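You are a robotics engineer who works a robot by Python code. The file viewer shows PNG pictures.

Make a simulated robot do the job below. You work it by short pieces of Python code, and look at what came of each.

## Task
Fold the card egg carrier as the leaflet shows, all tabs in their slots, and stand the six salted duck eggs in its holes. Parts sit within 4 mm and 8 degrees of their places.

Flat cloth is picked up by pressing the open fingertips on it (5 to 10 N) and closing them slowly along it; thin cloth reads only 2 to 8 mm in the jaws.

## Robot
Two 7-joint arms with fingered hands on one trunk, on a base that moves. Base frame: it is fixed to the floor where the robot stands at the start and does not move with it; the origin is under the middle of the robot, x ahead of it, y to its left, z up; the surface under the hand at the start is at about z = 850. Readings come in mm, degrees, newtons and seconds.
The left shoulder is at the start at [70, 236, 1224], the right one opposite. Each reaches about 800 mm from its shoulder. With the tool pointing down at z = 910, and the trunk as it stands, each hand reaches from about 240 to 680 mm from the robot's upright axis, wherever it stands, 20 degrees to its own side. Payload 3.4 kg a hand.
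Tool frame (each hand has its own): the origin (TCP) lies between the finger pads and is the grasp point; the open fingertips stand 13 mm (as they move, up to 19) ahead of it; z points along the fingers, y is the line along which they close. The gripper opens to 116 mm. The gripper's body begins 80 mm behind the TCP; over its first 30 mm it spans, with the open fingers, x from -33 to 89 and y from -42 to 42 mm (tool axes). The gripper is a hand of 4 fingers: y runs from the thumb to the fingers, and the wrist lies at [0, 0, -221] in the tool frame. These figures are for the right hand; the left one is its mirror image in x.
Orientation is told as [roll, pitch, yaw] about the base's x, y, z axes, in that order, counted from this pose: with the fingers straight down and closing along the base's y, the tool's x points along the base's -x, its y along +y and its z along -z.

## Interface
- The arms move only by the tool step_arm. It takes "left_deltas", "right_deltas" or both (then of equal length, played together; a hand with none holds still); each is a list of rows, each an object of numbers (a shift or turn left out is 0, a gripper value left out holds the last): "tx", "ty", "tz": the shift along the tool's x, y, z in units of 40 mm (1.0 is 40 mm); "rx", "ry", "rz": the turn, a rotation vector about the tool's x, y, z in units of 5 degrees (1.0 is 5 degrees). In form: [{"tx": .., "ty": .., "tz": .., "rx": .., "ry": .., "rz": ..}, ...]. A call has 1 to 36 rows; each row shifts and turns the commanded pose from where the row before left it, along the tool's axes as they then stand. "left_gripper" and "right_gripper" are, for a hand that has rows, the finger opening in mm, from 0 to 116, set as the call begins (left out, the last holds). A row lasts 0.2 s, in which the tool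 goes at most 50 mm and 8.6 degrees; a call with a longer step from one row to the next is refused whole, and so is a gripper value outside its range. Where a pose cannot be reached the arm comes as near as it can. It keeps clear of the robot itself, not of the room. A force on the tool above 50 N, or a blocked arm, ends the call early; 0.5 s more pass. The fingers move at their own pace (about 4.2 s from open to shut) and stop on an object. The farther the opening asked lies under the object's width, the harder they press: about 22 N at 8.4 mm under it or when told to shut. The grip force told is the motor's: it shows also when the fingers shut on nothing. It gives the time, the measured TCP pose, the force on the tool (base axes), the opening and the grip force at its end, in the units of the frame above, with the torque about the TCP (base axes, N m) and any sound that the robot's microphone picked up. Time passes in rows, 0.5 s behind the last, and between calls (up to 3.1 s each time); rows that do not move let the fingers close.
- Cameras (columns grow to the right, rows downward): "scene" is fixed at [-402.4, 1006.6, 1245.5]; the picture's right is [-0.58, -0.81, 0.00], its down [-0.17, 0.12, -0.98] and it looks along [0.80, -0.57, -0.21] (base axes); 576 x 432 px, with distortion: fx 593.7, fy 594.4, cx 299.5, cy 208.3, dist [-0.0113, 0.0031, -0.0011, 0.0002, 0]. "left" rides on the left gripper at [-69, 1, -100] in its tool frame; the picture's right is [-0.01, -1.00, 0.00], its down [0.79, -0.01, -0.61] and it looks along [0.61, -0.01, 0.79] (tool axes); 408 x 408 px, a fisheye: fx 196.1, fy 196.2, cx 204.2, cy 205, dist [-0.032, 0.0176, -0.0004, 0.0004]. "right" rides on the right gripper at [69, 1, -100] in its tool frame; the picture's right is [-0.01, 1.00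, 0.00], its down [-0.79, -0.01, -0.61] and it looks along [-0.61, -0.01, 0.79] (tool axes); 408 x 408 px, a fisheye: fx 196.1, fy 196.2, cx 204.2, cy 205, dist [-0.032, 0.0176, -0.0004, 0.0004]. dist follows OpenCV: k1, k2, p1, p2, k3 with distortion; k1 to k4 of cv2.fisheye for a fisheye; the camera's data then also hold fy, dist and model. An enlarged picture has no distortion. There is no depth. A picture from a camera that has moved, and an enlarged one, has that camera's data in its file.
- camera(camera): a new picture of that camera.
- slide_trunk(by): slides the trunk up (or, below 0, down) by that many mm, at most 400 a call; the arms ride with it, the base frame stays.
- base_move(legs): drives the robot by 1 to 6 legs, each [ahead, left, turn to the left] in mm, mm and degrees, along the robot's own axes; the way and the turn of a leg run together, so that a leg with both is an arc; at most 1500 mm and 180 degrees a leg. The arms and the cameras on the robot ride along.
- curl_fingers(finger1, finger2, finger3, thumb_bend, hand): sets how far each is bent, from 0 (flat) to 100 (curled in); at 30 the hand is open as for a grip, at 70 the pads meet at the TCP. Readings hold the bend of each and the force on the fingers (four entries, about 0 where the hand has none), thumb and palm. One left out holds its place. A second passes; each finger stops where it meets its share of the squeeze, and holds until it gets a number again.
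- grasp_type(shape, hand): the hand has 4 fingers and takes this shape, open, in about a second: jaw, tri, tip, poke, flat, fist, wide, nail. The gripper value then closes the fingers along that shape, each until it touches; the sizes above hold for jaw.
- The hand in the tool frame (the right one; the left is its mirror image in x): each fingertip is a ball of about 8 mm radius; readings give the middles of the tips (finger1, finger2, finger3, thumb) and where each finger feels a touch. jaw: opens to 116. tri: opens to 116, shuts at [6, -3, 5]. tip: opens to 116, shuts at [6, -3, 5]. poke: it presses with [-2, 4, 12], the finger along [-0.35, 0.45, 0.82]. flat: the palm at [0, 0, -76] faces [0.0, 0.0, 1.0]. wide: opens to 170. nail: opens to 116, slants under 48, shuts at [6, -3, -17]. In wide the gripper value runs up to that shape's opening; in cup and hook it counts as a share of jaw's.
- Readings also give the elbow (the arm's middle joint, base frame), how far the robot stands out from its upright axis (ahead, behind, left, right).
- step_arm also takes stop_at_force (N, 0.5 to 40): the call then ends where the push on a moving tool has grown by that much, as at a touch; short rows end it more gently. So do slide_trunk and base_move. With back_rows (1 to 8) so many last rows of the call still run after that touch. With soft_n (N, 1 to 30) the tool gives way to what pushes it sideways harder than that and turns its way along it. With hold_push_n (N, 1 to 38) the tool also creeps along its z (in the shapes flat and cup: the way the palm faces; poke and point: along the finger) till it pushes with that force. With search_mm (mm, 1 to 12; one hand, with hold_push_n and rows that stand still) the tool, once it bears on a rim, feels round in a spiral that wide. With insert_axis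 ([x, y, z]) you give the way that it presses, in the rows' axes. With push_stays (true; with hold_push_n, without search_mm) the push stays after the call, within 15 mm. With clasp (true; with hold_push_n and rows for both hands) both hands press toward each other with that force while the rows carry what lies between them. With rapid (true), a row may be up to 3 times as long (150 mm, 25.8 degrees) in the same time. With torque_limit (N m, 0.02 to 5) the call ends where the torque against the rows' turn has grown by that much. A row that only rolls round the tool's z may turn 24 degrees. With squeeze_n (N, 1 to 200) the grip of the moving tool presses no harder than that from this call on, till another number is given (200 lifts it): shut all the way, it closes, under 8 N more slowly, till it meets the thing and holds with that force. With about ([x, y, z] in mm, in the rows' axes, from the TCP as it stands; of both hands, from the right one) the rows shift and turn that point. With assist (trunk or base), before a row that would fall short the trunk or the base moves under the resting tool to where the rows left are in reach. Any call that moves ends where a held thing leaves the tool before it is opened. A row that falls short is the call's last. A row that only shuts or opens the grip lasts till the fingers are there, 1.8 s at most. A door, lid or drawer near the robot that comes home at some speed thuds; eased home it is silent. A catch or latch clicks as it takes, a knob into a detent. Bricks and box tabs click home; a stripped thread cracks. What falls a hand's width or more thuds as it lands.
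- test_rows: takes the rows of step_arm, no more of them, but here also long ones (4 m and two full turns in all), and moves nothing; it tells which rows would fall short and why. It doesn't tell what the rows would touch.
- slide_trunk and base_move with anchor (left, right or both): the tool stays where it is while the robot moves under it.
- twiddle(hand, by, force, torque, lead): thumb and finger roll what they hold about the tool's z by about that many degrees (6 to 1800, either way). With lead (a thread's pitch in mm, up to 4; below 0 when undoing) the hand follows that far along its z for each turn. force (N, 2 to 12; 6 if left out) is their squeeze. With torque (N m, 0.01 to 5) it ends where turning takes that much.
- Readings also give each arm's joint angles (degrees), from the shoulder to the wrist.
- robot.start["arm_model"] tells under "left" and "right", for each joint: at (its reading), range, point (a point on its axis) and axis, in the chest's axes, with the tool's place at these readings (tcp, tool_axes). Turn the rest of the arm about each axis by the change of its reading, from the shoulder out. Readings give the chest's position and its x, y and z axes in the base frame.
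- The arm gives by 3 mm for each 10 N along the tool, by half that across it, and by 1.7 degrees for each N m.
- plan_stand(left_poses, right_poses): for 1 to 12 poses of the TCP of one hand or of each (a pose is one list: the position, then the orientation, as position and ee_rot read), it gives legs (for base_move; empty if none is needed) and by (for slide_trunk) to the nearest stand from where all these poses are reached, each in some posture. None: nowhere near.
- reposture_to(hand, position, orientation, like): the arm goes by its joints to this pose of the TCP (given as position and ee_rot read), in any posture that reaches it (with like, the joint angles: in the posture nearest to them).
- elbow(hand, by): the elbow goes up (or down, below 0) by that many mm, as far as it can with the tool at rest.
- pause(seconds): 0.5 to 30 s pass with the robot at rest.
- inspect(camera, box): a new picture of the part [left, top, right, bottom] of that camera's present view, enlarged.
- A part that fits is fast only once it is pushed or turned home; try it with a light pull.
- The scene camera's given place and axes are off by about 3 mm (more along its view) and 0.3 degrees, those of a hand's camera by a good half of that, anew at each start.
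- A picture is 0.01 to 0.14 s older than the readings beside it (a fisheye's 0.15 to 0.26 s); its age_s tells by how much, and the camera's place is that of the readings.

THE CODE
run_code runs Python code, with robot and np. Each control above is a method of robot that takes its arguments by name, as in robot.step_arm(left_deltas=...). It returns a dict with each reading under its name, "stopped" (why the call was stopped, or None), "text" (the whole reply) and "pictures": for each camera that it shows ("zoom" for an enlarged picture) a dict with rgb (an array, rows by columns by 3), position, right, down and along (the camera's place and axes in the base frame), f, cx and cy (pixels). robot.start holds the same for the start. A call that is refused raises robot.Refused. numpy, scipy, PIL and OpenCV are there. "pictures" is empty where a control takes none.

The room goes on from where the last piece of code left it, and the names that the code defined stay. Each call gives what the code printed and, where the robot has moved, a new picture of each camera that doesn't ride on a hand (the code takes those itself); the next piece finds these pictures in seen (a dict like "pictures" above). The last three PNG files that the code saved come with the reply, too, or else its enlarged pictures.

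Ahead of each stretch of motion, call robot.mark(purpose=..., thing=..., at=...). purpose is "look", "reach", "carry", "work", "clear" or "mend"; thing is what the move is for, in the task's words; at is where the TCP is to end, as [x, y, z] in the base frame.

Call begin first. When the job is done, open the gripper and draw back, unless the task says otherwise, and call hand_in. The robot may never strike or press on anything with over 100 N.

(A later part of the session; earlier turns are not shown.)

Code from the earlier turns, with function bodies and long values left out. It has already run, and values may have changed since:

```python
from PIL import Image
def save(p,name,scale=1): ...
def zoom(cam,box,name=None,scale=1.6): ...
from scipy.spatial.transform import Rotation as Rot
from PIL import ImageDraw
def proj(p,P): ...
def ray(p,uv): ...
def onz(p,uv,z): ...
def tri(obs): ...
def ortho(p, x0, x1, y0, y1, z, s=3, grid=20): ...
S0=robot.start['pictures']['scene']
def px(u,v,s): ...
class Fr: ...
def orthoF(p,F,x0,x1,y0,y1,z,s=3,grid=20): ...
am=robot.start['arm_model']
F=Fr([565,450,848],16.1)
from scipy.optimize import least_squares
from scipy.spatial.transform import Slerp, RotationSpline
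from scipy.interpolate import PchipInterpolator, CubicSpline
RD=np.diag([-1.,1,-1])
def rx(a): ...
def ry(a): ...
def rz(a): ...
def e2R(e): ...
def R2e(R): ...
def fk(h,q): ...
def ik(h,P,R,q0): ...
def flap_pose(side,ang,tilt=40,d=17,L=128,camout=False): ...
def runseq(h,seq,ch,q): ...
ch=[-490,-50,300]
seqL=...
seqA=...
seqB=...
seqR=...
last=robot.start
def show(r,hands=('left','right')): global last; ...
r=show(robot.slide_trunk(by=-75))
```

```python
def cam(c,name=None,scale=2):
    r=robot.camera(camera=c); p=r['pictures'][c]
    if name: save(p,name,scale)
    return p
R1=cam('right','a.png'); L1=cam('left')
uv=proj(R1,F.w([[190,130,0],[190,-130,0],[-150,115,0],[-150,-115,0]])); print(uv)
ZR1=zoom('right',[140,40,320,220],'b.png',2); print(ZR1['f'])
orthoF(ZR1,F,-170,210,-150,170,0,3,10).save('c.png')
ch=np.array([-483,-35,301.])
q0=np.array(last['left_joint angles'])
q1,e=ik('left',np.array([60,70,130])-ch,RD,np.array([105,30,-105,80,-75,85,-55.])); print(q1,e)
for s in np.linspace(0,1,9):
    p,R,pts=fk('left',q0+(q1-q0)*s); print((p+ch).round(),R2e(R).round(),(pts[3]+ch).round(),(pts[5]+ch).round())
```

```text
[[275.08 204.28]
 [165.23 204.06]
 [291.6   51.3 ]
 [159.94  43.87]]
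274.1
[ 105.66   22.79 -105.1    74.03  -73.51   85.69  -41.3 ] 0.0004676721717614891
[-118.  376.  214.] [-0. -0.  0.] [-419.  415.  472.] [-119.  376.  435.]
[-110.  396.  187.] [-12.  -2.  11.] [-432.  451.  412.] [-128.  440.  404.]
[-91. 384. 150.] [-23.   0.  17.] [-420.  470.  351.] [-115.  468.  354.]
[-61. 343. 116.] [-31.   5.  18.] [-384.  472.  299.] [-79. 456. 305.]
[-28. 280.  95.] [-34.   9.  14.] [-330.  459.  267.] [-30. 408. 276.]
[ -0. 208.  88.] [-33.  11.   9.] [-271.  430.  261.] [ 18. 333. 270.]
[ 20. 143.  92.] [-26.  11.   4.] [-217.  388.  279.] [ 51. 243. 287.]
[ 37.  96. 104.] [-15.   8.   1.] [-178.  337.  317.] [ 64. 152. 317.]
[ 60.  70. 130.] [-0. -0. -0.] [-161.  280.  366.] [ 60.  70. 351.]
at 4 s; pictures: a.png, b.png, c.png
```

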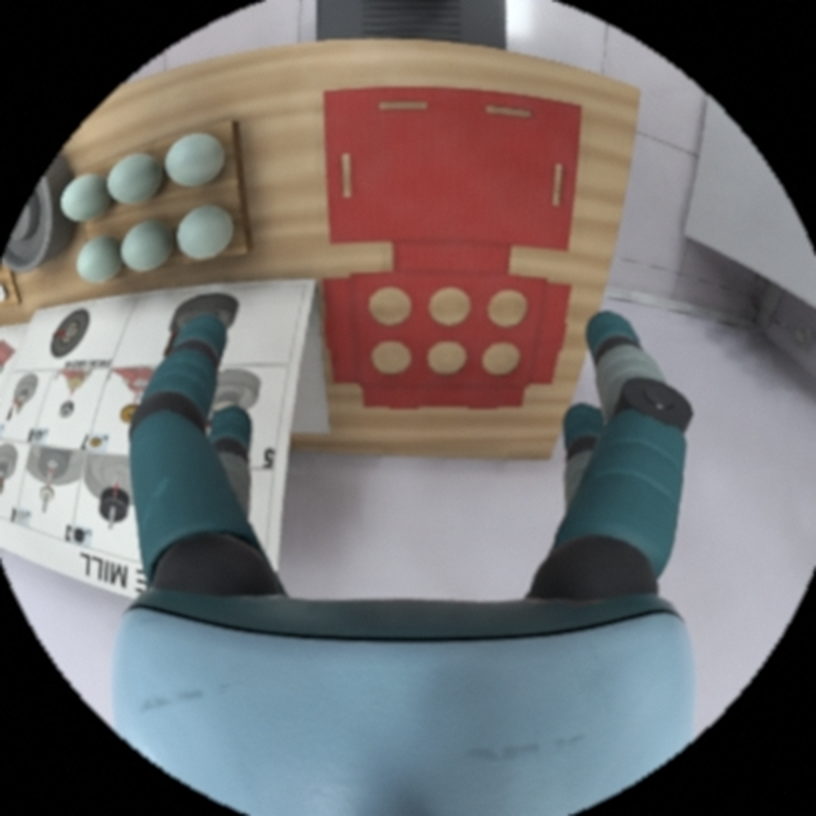

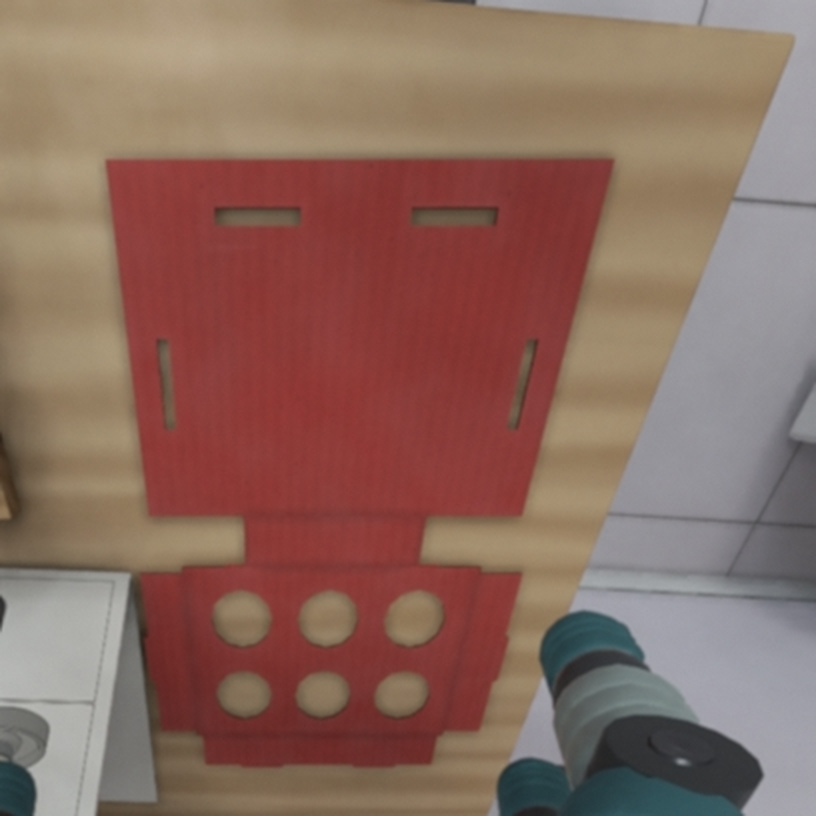

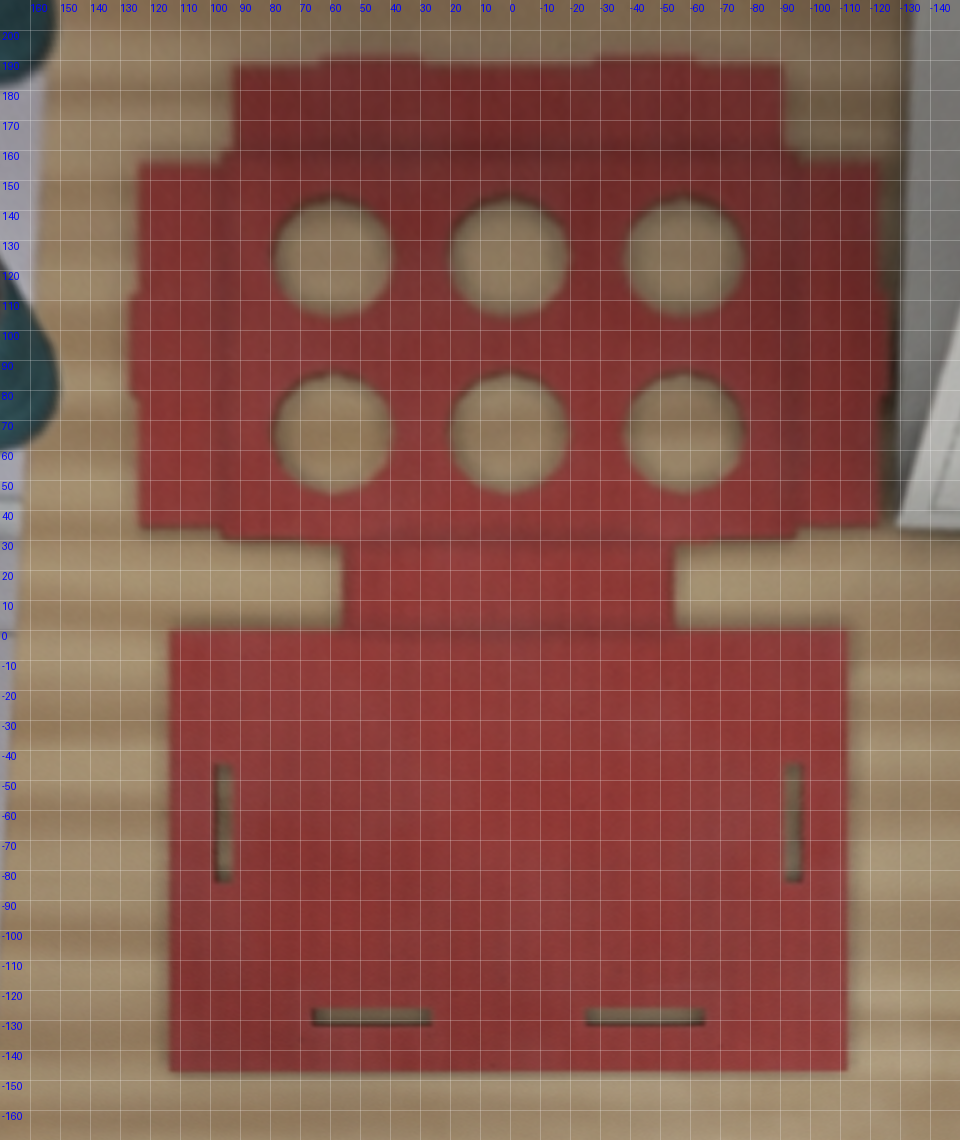

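```python
def cur(h):
    return F.l(last[h+'_position']), F.R.T@e2R(last[h+'_ee_rot'])
def tips(h):
    P,R=cur(h); return P+np.array(last[h+'_fingertips'])@R.T
def spline(wps):
    P=np.array([w[0] for w in wps],float); Rs=Rot.from_matrix(np.array([w[1] for w in wps]))
    d=np.maximum(np.linalg.norm(np.diff(P,axis=0),axis=1)/35,np.degrees((Rs[1:]*Rs[:-1].inv()).magnitude())/8)+1e-3
    t=np.r_[0,np.cumsum(d**.75)]; t/=t[-1]
    fp=PchipInterpolator(t,P); fr=RotationSpline(t,Rs) if len(wps)>2 else Slerp(t,Rs)
    return lambda s:(fp(s),fr(float(np.clip(s,0,1))).as_matrix())
def blend(h,fn,upto=0.5,start=None):
    # make fn begin at the present pose
    P0,R0=start or cur(h); p,R=fn(0); dp=P0-p; dr=Rot.from_matrix(R0@R.T).as_rotvec()
    def g(s):
        w=max(0,1-s/upto); p,R=fn(s); return p+dp*w, Rot.from_rotvec(dr*w).as_matrix()@R
    return g
def mkrows(fns,v=35,w=8,ease=True,nmin=1):
    S=np.linspace(0,1,201); c=np.zeros(200)
    for fn in fns.values():
        ps=[fn(s) for s in S]; P=np.array([p[0] for p in ps]); Rs=Rot.from_matrix(np.array([p[1] for p in ps]))
        c=np.maximum(c,np.maximum(np.linalg.norm(np.diff(P,axis=0),axis=1)/v,np.degrees((Rs[1:]*Rs[:-1].inv()).magnitude())/w))
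    C=np.r_[0,np.cumsum(c+1e-9)]; n=nmin
    while True:
        k=np.arange(n); wt=np.minimum(1,np.minimum(k+1,n-k)/2.5) if ease else np.ones(n)
        if wt.sum()>=C[-1]: break
        n+=1
    ss=np.interp(np.r_[0,np.cumsum(wt)]/wt.sum()*C[-1],C,S); out={}
    for h,fn in fns.items():
        ps=[fn(s) for s in ss]; rows=[]
        for (p0,R0),(p1,R1) in zip(ps[:-1],ps[1:]):
            t=R0.T@(p1-p0)/40; r=np.degrees(Rot.from_matrix(R0.T@R1).as_rotvec())/5
            rows.append(dict(zip(('tx','ty','tz','rx','ry','rz'),[float(x) for x in np.r_[t,r]])))
        out[h+'_deltas']=rows
    return out
def prep(left=None,right=None,v=35,w=8,ease=True,nmin=1,still=0):
    fns={}
    for h,x in (('left',left),('right',right)):
        if x is None: continue
        fns[h]=x if callable(x) else spline([cur(h)]+list(x))
    rows=mkrows(fns,v,w,ease,nmin)
    for k in rows: rows[k]+=[{'tx':0.}]*still
    return rows
def test(**a):
    rows=prep(**a); r=robot.test_rows(**rows); print([len(x) for x in rows.values()],r['text']); return r
def go(left=None,right=None,v=35,w=8,ease=True,nmin=1,still=0,**kw):
    rows=prep(left,right,v,w,ease,nmin,still)
    r=robot.step_arm(**rows,**kw); show(r)
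    known=set(robot.start.keys()); ex={k:v for k,v in r.items() if k not in known}
    if ex: print('  extra',ex)
    return r
Rh=rz(55)@ry(-52)@rz(180)@RD
Ph=np.array([-100,-72,8+16.])-Rh@np.array([-19,0,8.])
P0,_=cur('right')
def fn(s):
    return P0+(Ph-P0)*np.array([min(1,s*1.15),min(1,s*1.15),s**1.5]), rz(55*s)@ry(-52*s**1.5)@rz(180*s)@RD
fn=blend('right',fn)
r=test(right=fn,w=8.3)
```

```text
[31] every row is in reach
right fingertips at the last pose, as now bent (base frame): [[558.0, 350.0, 904.0], [550.0, 328.0, 874.0], [425.0, 371.0, 874.0], [433.0, 393.0, 904.0]]
at 4 s; pictures: scene
```

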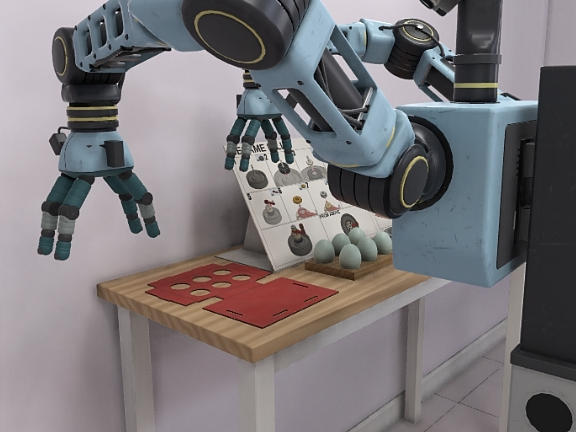

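```python
robot.mark(purpose='reach',thing='card egg carrier (base panel, to hold it down)',at=F.w(Ph-[0,0,16]).tolist())
r=go(right=fn,w=8.3,right_gripper=24)
print(Ph,tips('right'),last['right_fingertips'],last['right_bend'])
P,R=cur('right')
r=go(right=[(P-[0,0,20],R)],v=3,ease=False,stop_at_force=4)
print(tips('right'),last['right_fingertips']); print(r['text'])
zoom('scene',[200,180,400,330],'a.png',2)
```

```text
t 11.6 stopped None {}
  left card pos [-118.1  381.9  210.2] rot [-0.1  0.1  0.5] F [-0.47 -0.18 -0.5 ] M [0.01 0.02 0.02] w 115.6 g 0.1 q [ 10. 129.  -9. 112. -53.  79. -78.] ff [0.0, 0.0, 0.0, 0.0, 0.0, 0.1]
  right card pos [-97.1 -69.8  43.7] rot [   0.1   51.9 -125. ] F [0.19 0.67 0.1 ] M [ 0.01 -0.    0.01] w 22.3 g 0.0 q [  88.   60. -118.  140. -160.   33.  -30.] ff [0.1, 0.1, 0.0, 0.0, 0.0, 0.0]
  extra {"right joints allow a turn about the tool's z of": [300.0, -150.0]}
[-96.91 -67.58  43.9 ] [[ -72.38  -68.4    55.19]
 [ -85.34  -87.6    25.82]
 [-118.    -64.     24.85]
 [-104.04  -45.45   55.58]] [[18.5, 19.4, 5.0], [-18.9, 19.8, 4.9], [-19.3, -20.5, 5.9], [19.2, -19.7, 5.2]] [62.0, 62.0, 62.0, 63.0]
t 13.5 stopped stopped in row 7 (right hand): the force on the tool changed by as much as was asked; the commanded pose now lies on the row's line, as far along as the tool got {}
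  left card pos [-118.3  382.   210.1] rot [-0.1  0.1  0.5] F [ 0.82 -0.03  0.3 ] M [ 0.   -0.02 -0.02] w 115.6 g 0.0 q [ 10. 129.  -9. 112. -53.  79. -78.] ff [0.0, 0.0, 0.0, 0.1, 0.1, 0.0]
  right card pos [-98.3 -66.8  30.6] rot [   0.1   51.9 -125.1] F [0.   0.73 1.  ] M [ 0.04  0.05 -0.01] w 22.3 g 0.0 q [  80.   60. -112.  139. -160.   34.  -34.] ff [0.0, 0.6, 1.4, 0.0, 0.0, 0.0]
  extra {'right_touch': [None, [-22.9, 21.3, 14.2], [-22.6, -22.3, 14.6], None], "right joints allow a turn about the tool's z of": [300.0, -140.0], 'stopped in row 7 (right hand)': "the force on the tool changed by as much as was asked; the commanded pose now lies on the row's line, as far along as the tool got"}
[[ -73.58  -65.39   42.09]
 [ -86.57  -84.57   12.72]
 [-119.2   -60.91   11.75]
 [-105.2   -42.38   42.48]] [[18.5, 19.4, 5.0], [-18.9, 19.8, 4.9], [-19.3, -20.5, 5.9], [19.2, -19.7, 5.2]]
time_s: 13.5
left_position: [345.4, 784.2, 1058.1]
left_ee_rot: [-0.1, 0.1, 16.6]
left_contact_force: [0.8, 0.2, 0.3]
left_moment: [0.01, -0.02, -0.02]
left_grip_width: 115.6
left_grip_force: 0.0
left_shape: jaw
left_bend: [30.0, 30.0, 30.0, 30.0]
left_finger forces: [0.0, 0.0, 0.0, 0.1, 0.1, 0.0]
left_fingertips: [[-18.9, 66.6, 4.8], [18.2, 66.1, 5.7], [19.3, -66.1, 5.2], [-19.1, -65.4, 4.7]]
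left_joint angles: [10.0, 128.6, -9.1, 112.0, -53.1, 79.4, -78.2]
left_elbow: [46.6, 736.4, 1316.4]
right_position: [489.1, 358.6, 878.6]
right_ee_rot: [0.1, 51.9, -109.0]
right_contact_force: [-0.2, 0.7, 1.0]
right_moment: [0.02, 0.06, -0.01]
right_grip_width: 22.3
right_grip_force: 0.0
right_shape: jaw
right_bend: [62.0, 62.0, 62.0, 63.0]
right_finger forces: [0.0, 0.6, 1.4, 0.0, 0.0, 0.0]
right_fingertips: [[18.5, 19.4, 5.0], [-18.9, 19.8, 4.9], [-19.3, -20.5, 5.9], [19.2, -19.7, 5.2]]
right_touch: [-, [-22.9, 21.3, 14.2], [-22.6, -22.3, 14.6], -]
right_joint angles: [79.6, 60.5, -111.5, 138.6, -159.8, 33.7, -34.1]
right_elbow: [456.8, -98.7, 1110.5]
right joints allow a turn about the tool's z of: [300.0, -140.0]
trunk travel left (down, up): [-657.0, 283.0]
robot x, y, heading: [104.0, 280.0, 16.3]
stands out: [466.0, 263.0, 524.0, 527.0]
chest position: [109.6, 282.0, 1150.2]
chest axes: [[0.9586, 0.2848, -0.0015], [-0.2848, 0.9586, -0.0006], [0.0013, 0.001, 1.0]]
stopped in row 7 (right hand): the force on the tool changed by as much as was asked; the commanded pose now lies on the row's line, as far along as the tool got
at 13 s; pictures: scene, a.png
```

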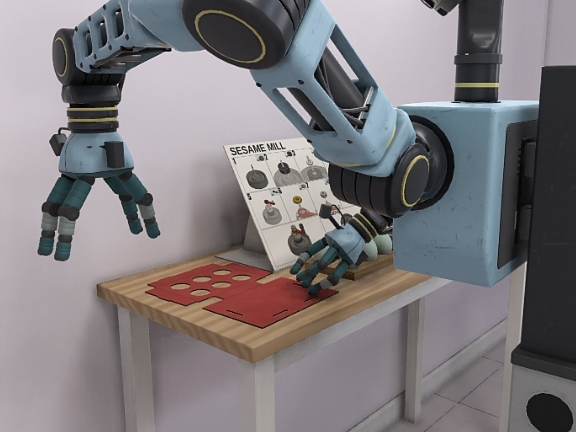

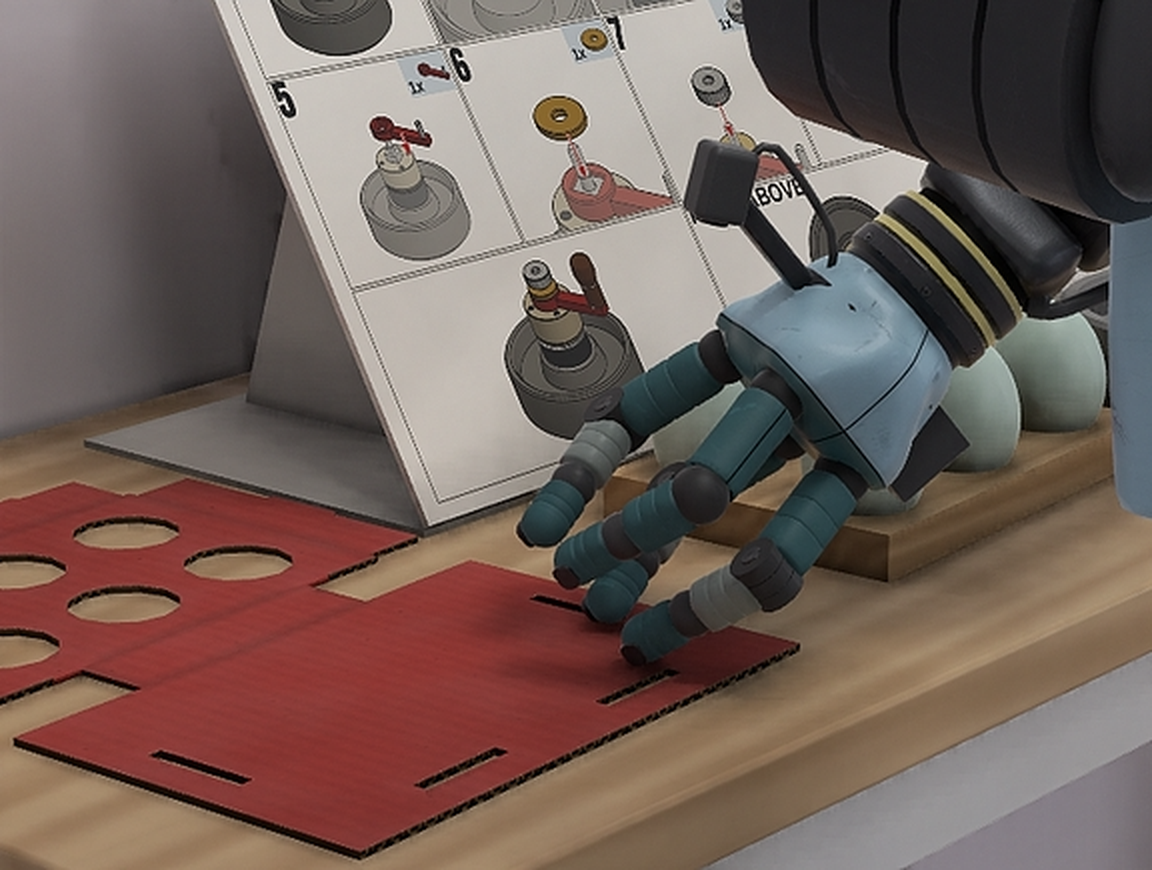

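```python
F=Fr(F.w([-0.9,0.5,4]),16.1)
P,R=cur('right')
robot.mark(purpose='work',thing='card egg carrier (hold the base panel down)',at=F.w(P).tolist())
r=show(robot.step_arm(right_deltas=[{'tx':0.}]*3,hold_push_n=8,insert_axis=(R.T@[0,0,-1.]).tolist(),push_stays=True),('right',))
print({k:v for k,v in r.items() if k not in robot.start}, tips('right'))
Pt=np.array([85,50,105.])
robot.mark(purpose='reach',thing='card egg carrier (web between two holes of the deck)',at=F.w([117,29,0]).tolist())
q1,e=ik('left',Pt-F.l(last['chest position']),RD,np.array([105,25,-105,75,-75,85,-45.])); print(q1,e)
r=show(robot.reposture_to(hand='left',position=F.w(Pt).tolist(),orientation=R2e(F.R@RD).tolist(),like=q1.tolist()))
r=show(robot.grasp_type(shape='nail',hand='left')); print(r['left_fingertips'],r['left_bend'])
zoom('scene',[110,150,350,330],'a.png',2)
L2=cam('left','b.png')
```

```text
t 14.2 stopped None {}
  right card pos [-97.7 -67.   26.5] rot [   0.1   51.9 -125. ] F [0.54 0.78 7.5 ] M [ 0.07  0.09 -0.01] w 22.7 g 0.0 q [  79.   60. -112.  138. -160.   34.  -34.] ff [0.1, 2.2, 5.0, 0.0, 0.0, 0.0]
{'left_mean force': [-0.02, -0.25, 0.23], 'right_mean force': [0.06, 0.41, 4.67], 'right_still pressing with': 8, 'right_touch': [None, [-22.6, 21.8, 13.6], [-23.0, -20.4, 13.9], None], "right joints allow a turn about the tool's z of": [300.0, -140.0]} [[ -73.01  -65.54   37.99]
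 [ -85.97  -84.74    8.62]
 [-118.63  -61.14    7.65]
 [-104.67  -42.59   38.38]]
[ 101.39   14.93 -104.97   61.85  -74.45   84.88  -45.24] 0.001150909088917893
t 18.2 stopped None {}
  left card pos [ 84.7  51.2 106. ] rot [ 0.3 -0.1  0.2] F [ 0.07  0.6  -0.3 ] M [0.01 0.02 0.01] w 115.6 g 0.0 q [ 101.   15. -103.   63.  -76.   86.  -44.] ff [0.0, 0.0, 0.1, 0.0, 0.0, 0.0]
  right card pos [-97.4 -69.3  28.2] rot [  -0.2   52.1 -125.3] F [0.6 1.7 8.7] M [ 0.14  0.12 -0.05] w 22.7 g 0.0 q [  79.   61. -112.  139. -160.   34.  -34.] ff [0.0, 1.1, 6.6, 0.1, 0.1, 0.0]
t 19.1 stopped None {}
  left card pos [ 85.8  49.7 103.9] rot [ 0.3 -0.1  0.2] F [ 0.27 -0.5  -0.6 ] M [ 0.01 -0.    0.01] w 115.6 g 0.1 q [ 101.   15. -103.   63.  -76.   86.  -44.] ff [0.1, 0.0, 0.0, 0.1, 0.1, 0.0]
  right card pos [-97.1 -69.6  28. ] rot [   0.4   52.  -124.7] F [ 0.16 -0.15  7.2 ] M [-0.1  -0.06  0.  ] w 22.3 g 0.0 q [  79.   60. -112.  139. -161.   34.  -34.] ff [0.0, 6.2, 0.5, 0.0, 0.0, 0.0]
[[-18.9, 66.6, 4.8], [18.2, 66.1, 5.7], [19.3, -66.1, 5.2], [-19.1, -65.4, 4.7]] [30.0, 30.0, 30.0, 30.0]
at 19 s; pictures: scene, a.png, b.png
```

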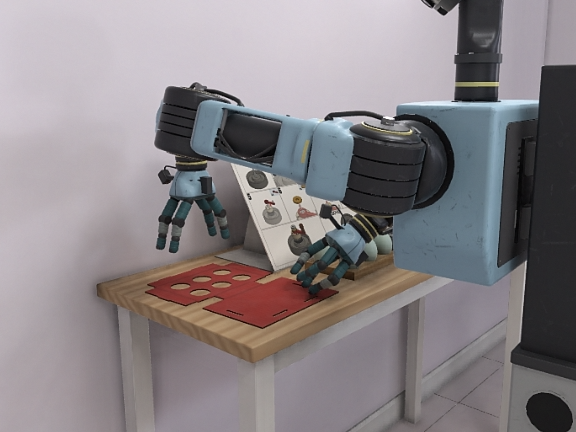

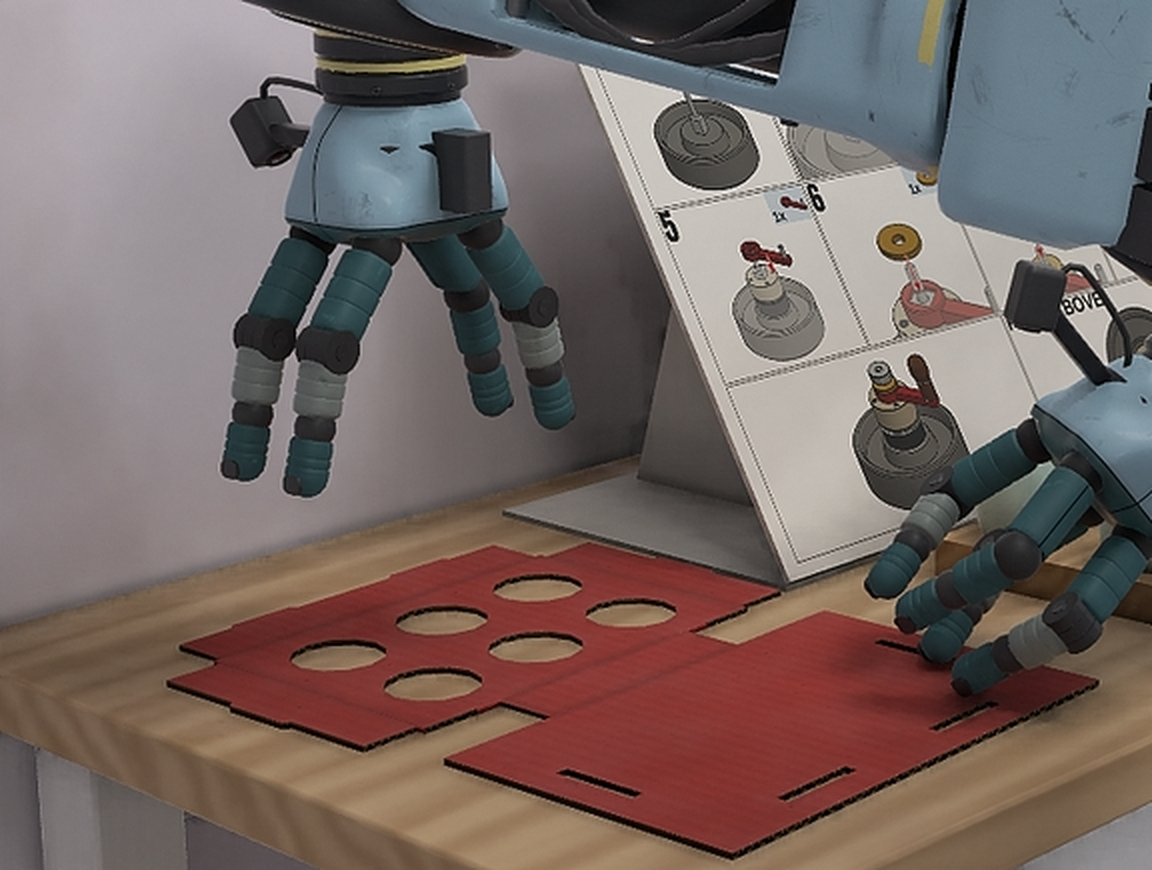

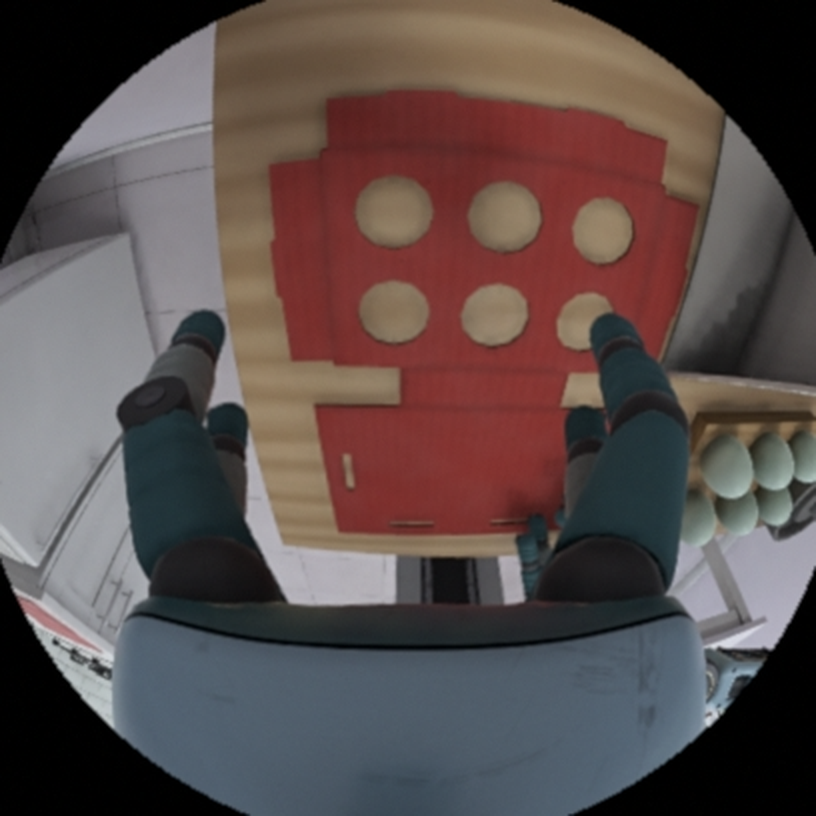

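```python
orthoF(L2,F,-170,210,-150,170,0,3,10).save('c.png')
r=go(left=[(np.array([116,29,28.]),RD)],nmin=15,left_gripper=30)
print(r['left_fingertips'],r['left_bend'],tips('left'))
zoom('scene',[140,190,300,310],'a.png',2)
L3=cam('left','b.png')
```

```text
t 23.6 stopped None {}
  left card pos [115.6  29.2  28.1] rot [-0.4  0.4 -0.4] F [-1.07 -0.11 -0.3 ] M [-0.02 -0.03  0.05] w 29.7 g 0.1 q [  91.    3. -105.   42.  -78.   81.  -53.] ff [0.0, 0.0, 0.0, 0.0, 0.0, 0.0]
  right card pos [-96.2 -68.7  27.5] rot [  -0.2   52.  -125.3] F [ 0.7  -1.55  8.6 ] M [-0.04  0.07 -0.01] w 22.5 g 0.0 q [  80.   61. -112.  138. -160.   33.  -34.] ff [0.0, 2.5, 6.3, 0.1, 0.0, 0.1]
  extra {'right_still pressing with': 8, 'right_touch': [None, [-22.7, 22.0, 13.4], [-22.5, -21.9, 14.6], None], "left joints allow a turn about the tool's z of": [120.0, -230.0]}
[[-18.4, 22.8, -16.9], [18.7, 22.0, -17.6], [18.7, -22.8, -17.1], [-18.8, -22.8, -17.5]] [64.0, 64.0, 64.0, 48.0] [[134.33  52.03  44.71]
 [ 97.23  51.5   45.68]
 [ 96.91   6.7   45.49]
 [134.41   6.44  45.63]]
at 24 s; pictures: scene, c.png, a.png, b.png
```

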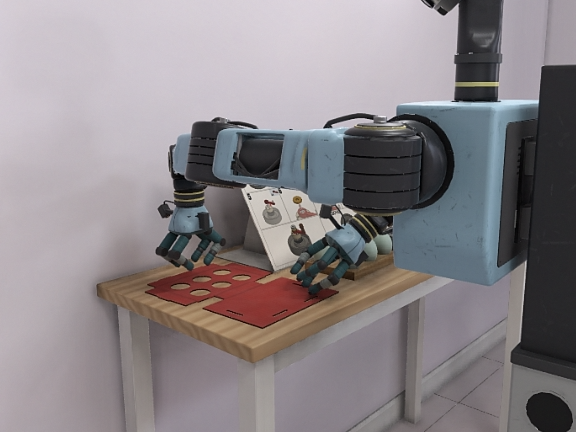

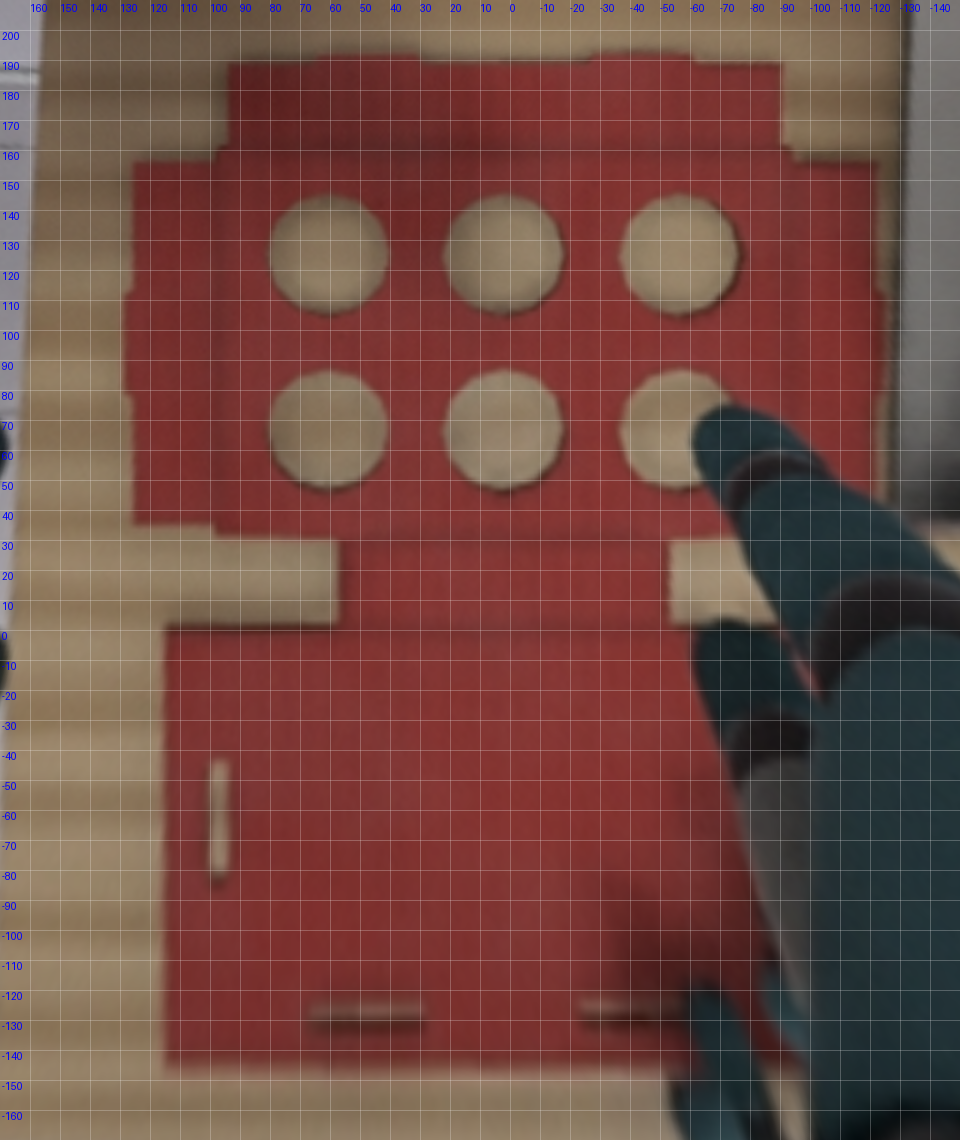

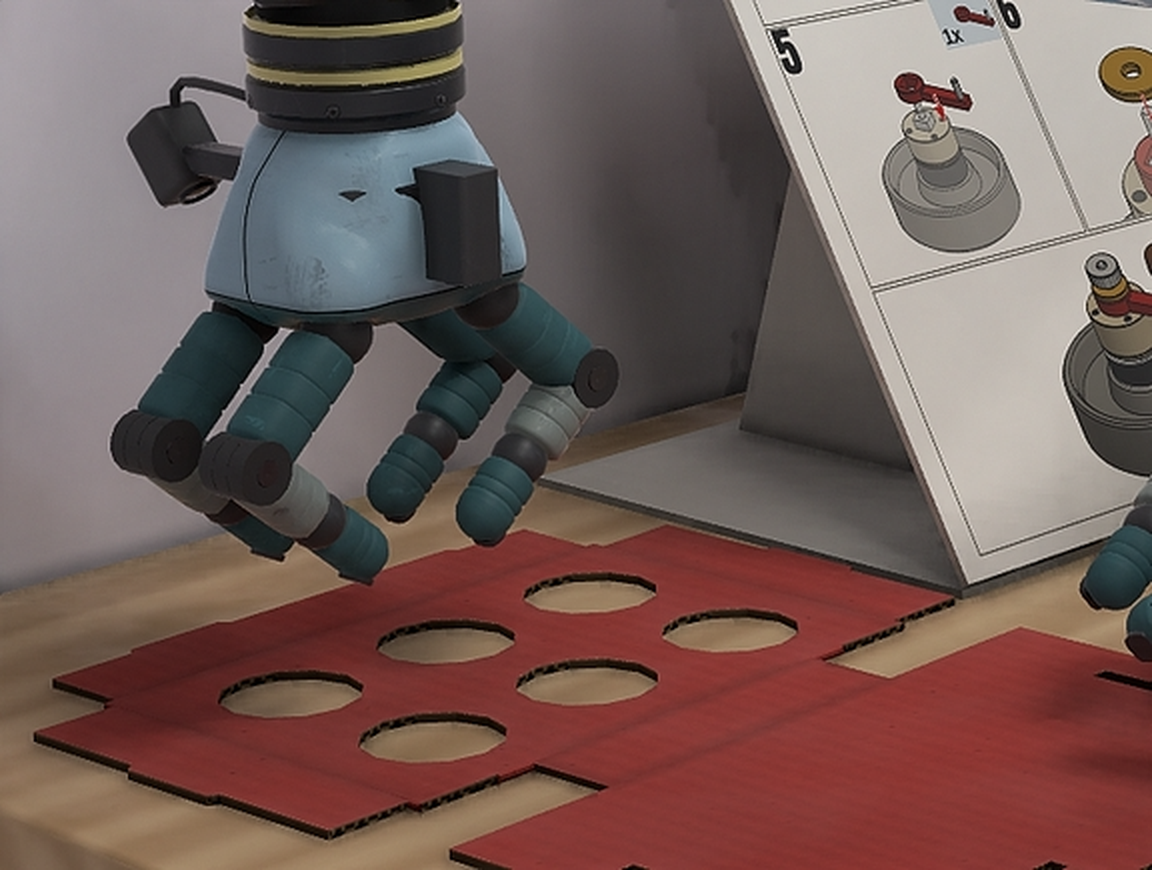

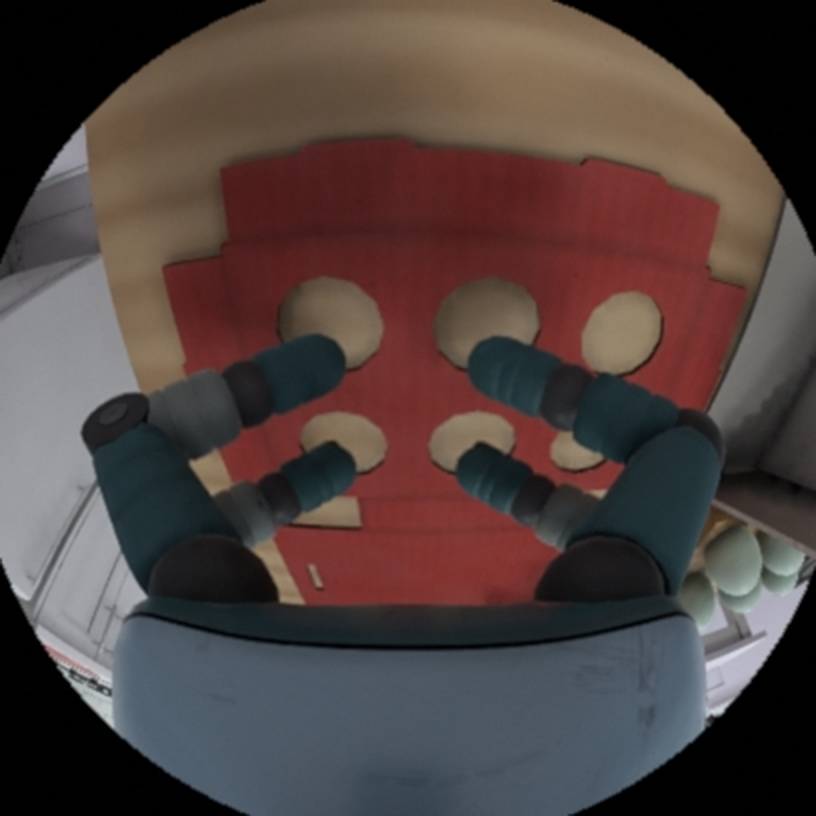

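```python
ZL3=zoom('left',[110,110,300,280]); print(ZL3['f'])
def overlay(p,name,pts=(),circ=(),lines=(),scale=2):
    im=Image.fromarray(np.asarray(p['rgb']).astype(np.uint8)); im=im.resize((int(im.width*scale),int(im.height*scale)),Image.LANCZOS); d=ImageDraw.Draw(im)
    T=lambda X:(proj(p,F.w(X))+.5)*scale-.5
    for X in pts:
        u,v=T(X); d.line([(u-4,v),(u+4,v)],fill='yellow'); d.line([(u,v-4),(u,v+4)],fill='yellow')
    for X,r_ in circ:
        X=np.array(X,float); a=X-F.l(p['position']); a/=np.linalg.norm(a); b=np.cross(a,[0.1,0.2,1]); b/=np.linalg.norm(b); c=np.cross(a,b)
        t=np.linspace(0,2*np.pi,40)[:,None]; d.line([tuple(x) for x in T(X+r_*(np.cos(t)*b+np.sin(t)*c))],fill='yellow')
    for Ls in lines:
        d.line([tuple(x) for x in T(np.array(Ls))],fill='cyan')
    im.save(name)
overlay(ZL3,'a.png',circ=[(t,8) for t in tips('left')],scale=2.5)
orthoF(ZL3,F,-10,200,-70,140,0,4.5,10).save('b.png')
c=proj(S0,F.w([110,35,45])); p=zoom('scene',[c[0]-35,c[1]-26,c[0]+35,c[1]+26]); overlay(p,'c.png',circ=[(t,8) for t in tips('left')],scale=2.2)
```

```text
347.5
at 24 s; pictures: a.png, b.png, c.png
```

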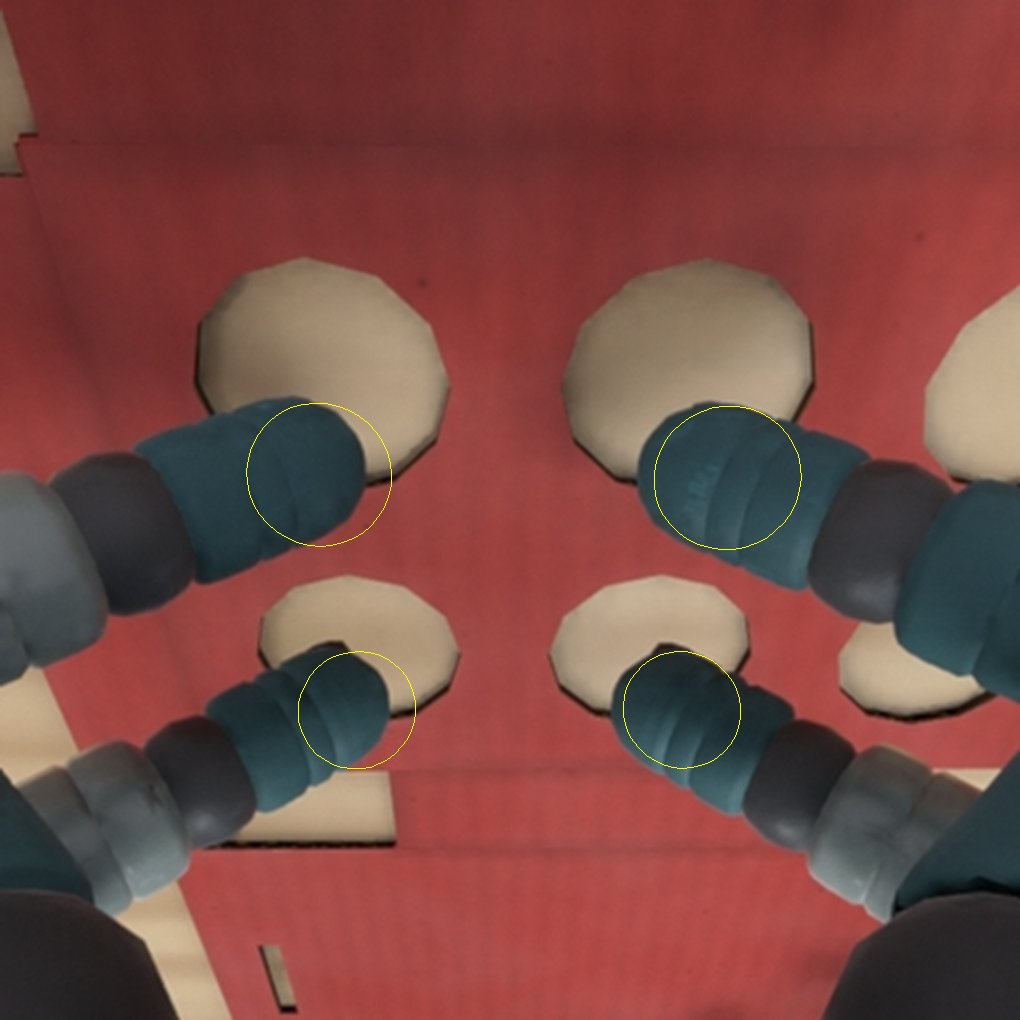

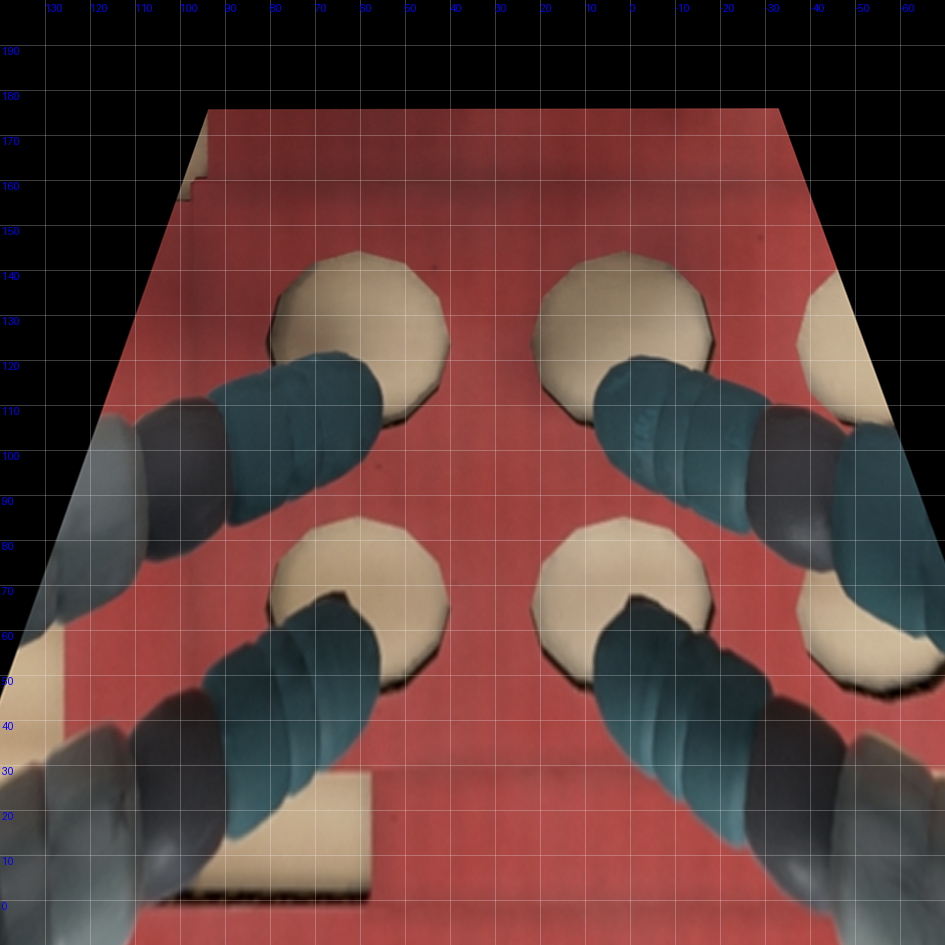

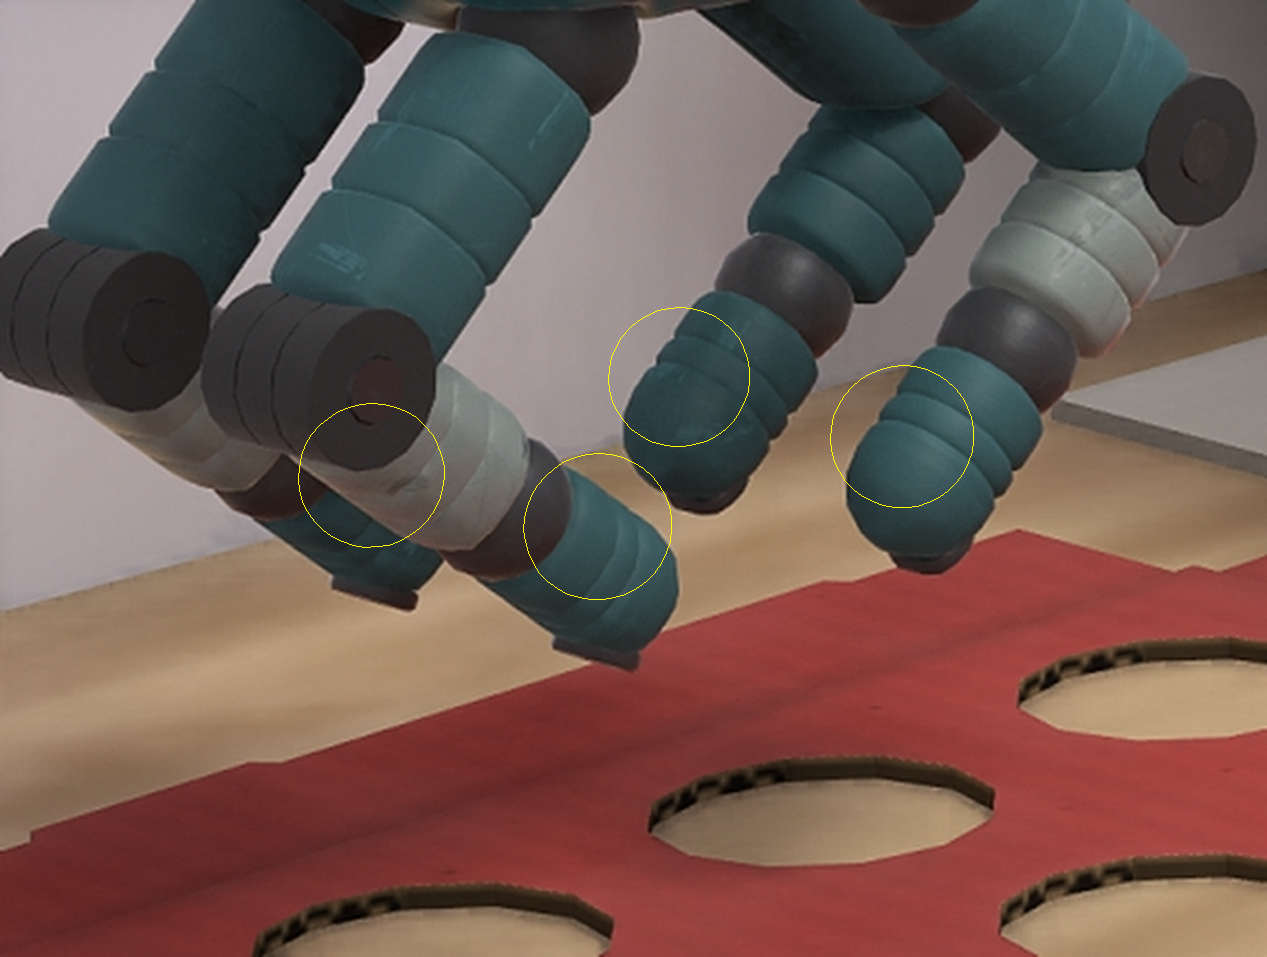

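```python
robot.mark(purpose='reach',thing='card egg carrier (pinch the deck through four holes)',at=F.w([94.5,29,-10]).tolist())
r=go(left=[(np.array([97,29,10.]),RD),(np.array([94.5,29,-3.]),RD)],v=15)
print(tips('left'))
r=show(robot.step_arm(left_deltas=[{'tx':0.}]*4,hold_push_n=3)); print(r.get('left_touch'),tips('left'))
ZL4=zoom('left',[110,110,300,280],'a.png',2.5)
c=proj(S0,F.w([95,29,5])); p=zoom('scene',[c[0]-40,c[1]-30,c[0]+40,c[1]+30],'b.png',2.2)
```

```text
t 25.2 stopped None {}
  left card pos [91.  27.5 -1.9] rot [ 0.2  0.1 -0. ] F [-0.37 -0.93 -0.4 ] M [-0.01 -0.01  0.01] w 29.7 g 0.0 q [  90.    8. -106.   54.  -81.   76.  -45.] ff [0.0, 0.0, 0.0, 0.0, 0.0, 0.0]
  right card pos [-95.9 -68.7  27.3] rot [   0.2   52.  -125. ] F [ 1.05 -1.03  7.9 ] M [-0.02 -0.04 -0.02] w 23.3 g 0.0 q [  79.   61. -112.  139. -160.   34.  -34.] ff [0.0, 4.0, 3.5, 0.0, 0.0, 0.0]
  extra {'right_still pressing with': 8, 'right_touch': [None, [-23.4, 22.0, 14.2], [-22.9, -22.7, 14.0], None], "left joints allow a turn about the tool's z of": [120.0, -220.0]}
[[109.43  50.25  15.05]
 [ 72.33  49.45  15.81]
 [ 72.33   4.65  15.15]
 [109.83   4.65  15.49]]
t 26.4 stopped None {}
  left card pos [91.7 27.5 -6.1] rot [0.2 0.  0. ] F [-0.47 -0.91 -0.7 ] M [0.02 0.04 0.  ] w 29.7 g 0.1 q [  89.    8. -107.   54.  -81.   76.  -46.] ff [0.1, 0.0, 0.0, 0.0, 0.0, 0.1]
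  right card pos [-96.5 -71.4  27.9] rot [  -0.2   52.  -125.2] F [ 0.27 -1.22  9.3 ] M [0.01 0.14 0.05] w 21.9 g 0.1 q [  80.   61. -112.  139. -160.   33.  -34.] ff [0.0, 1.7, 7.3, 0.0, 0.1, 0.1]
None [[110.13  50.25  10.88]
 [ 73.03  49.45  11.58]
 [ 73.03   4.65  10.92]
 [110.53   4.65  11.32]]
at 26 s; pictures: scene, a.png, b.png
```

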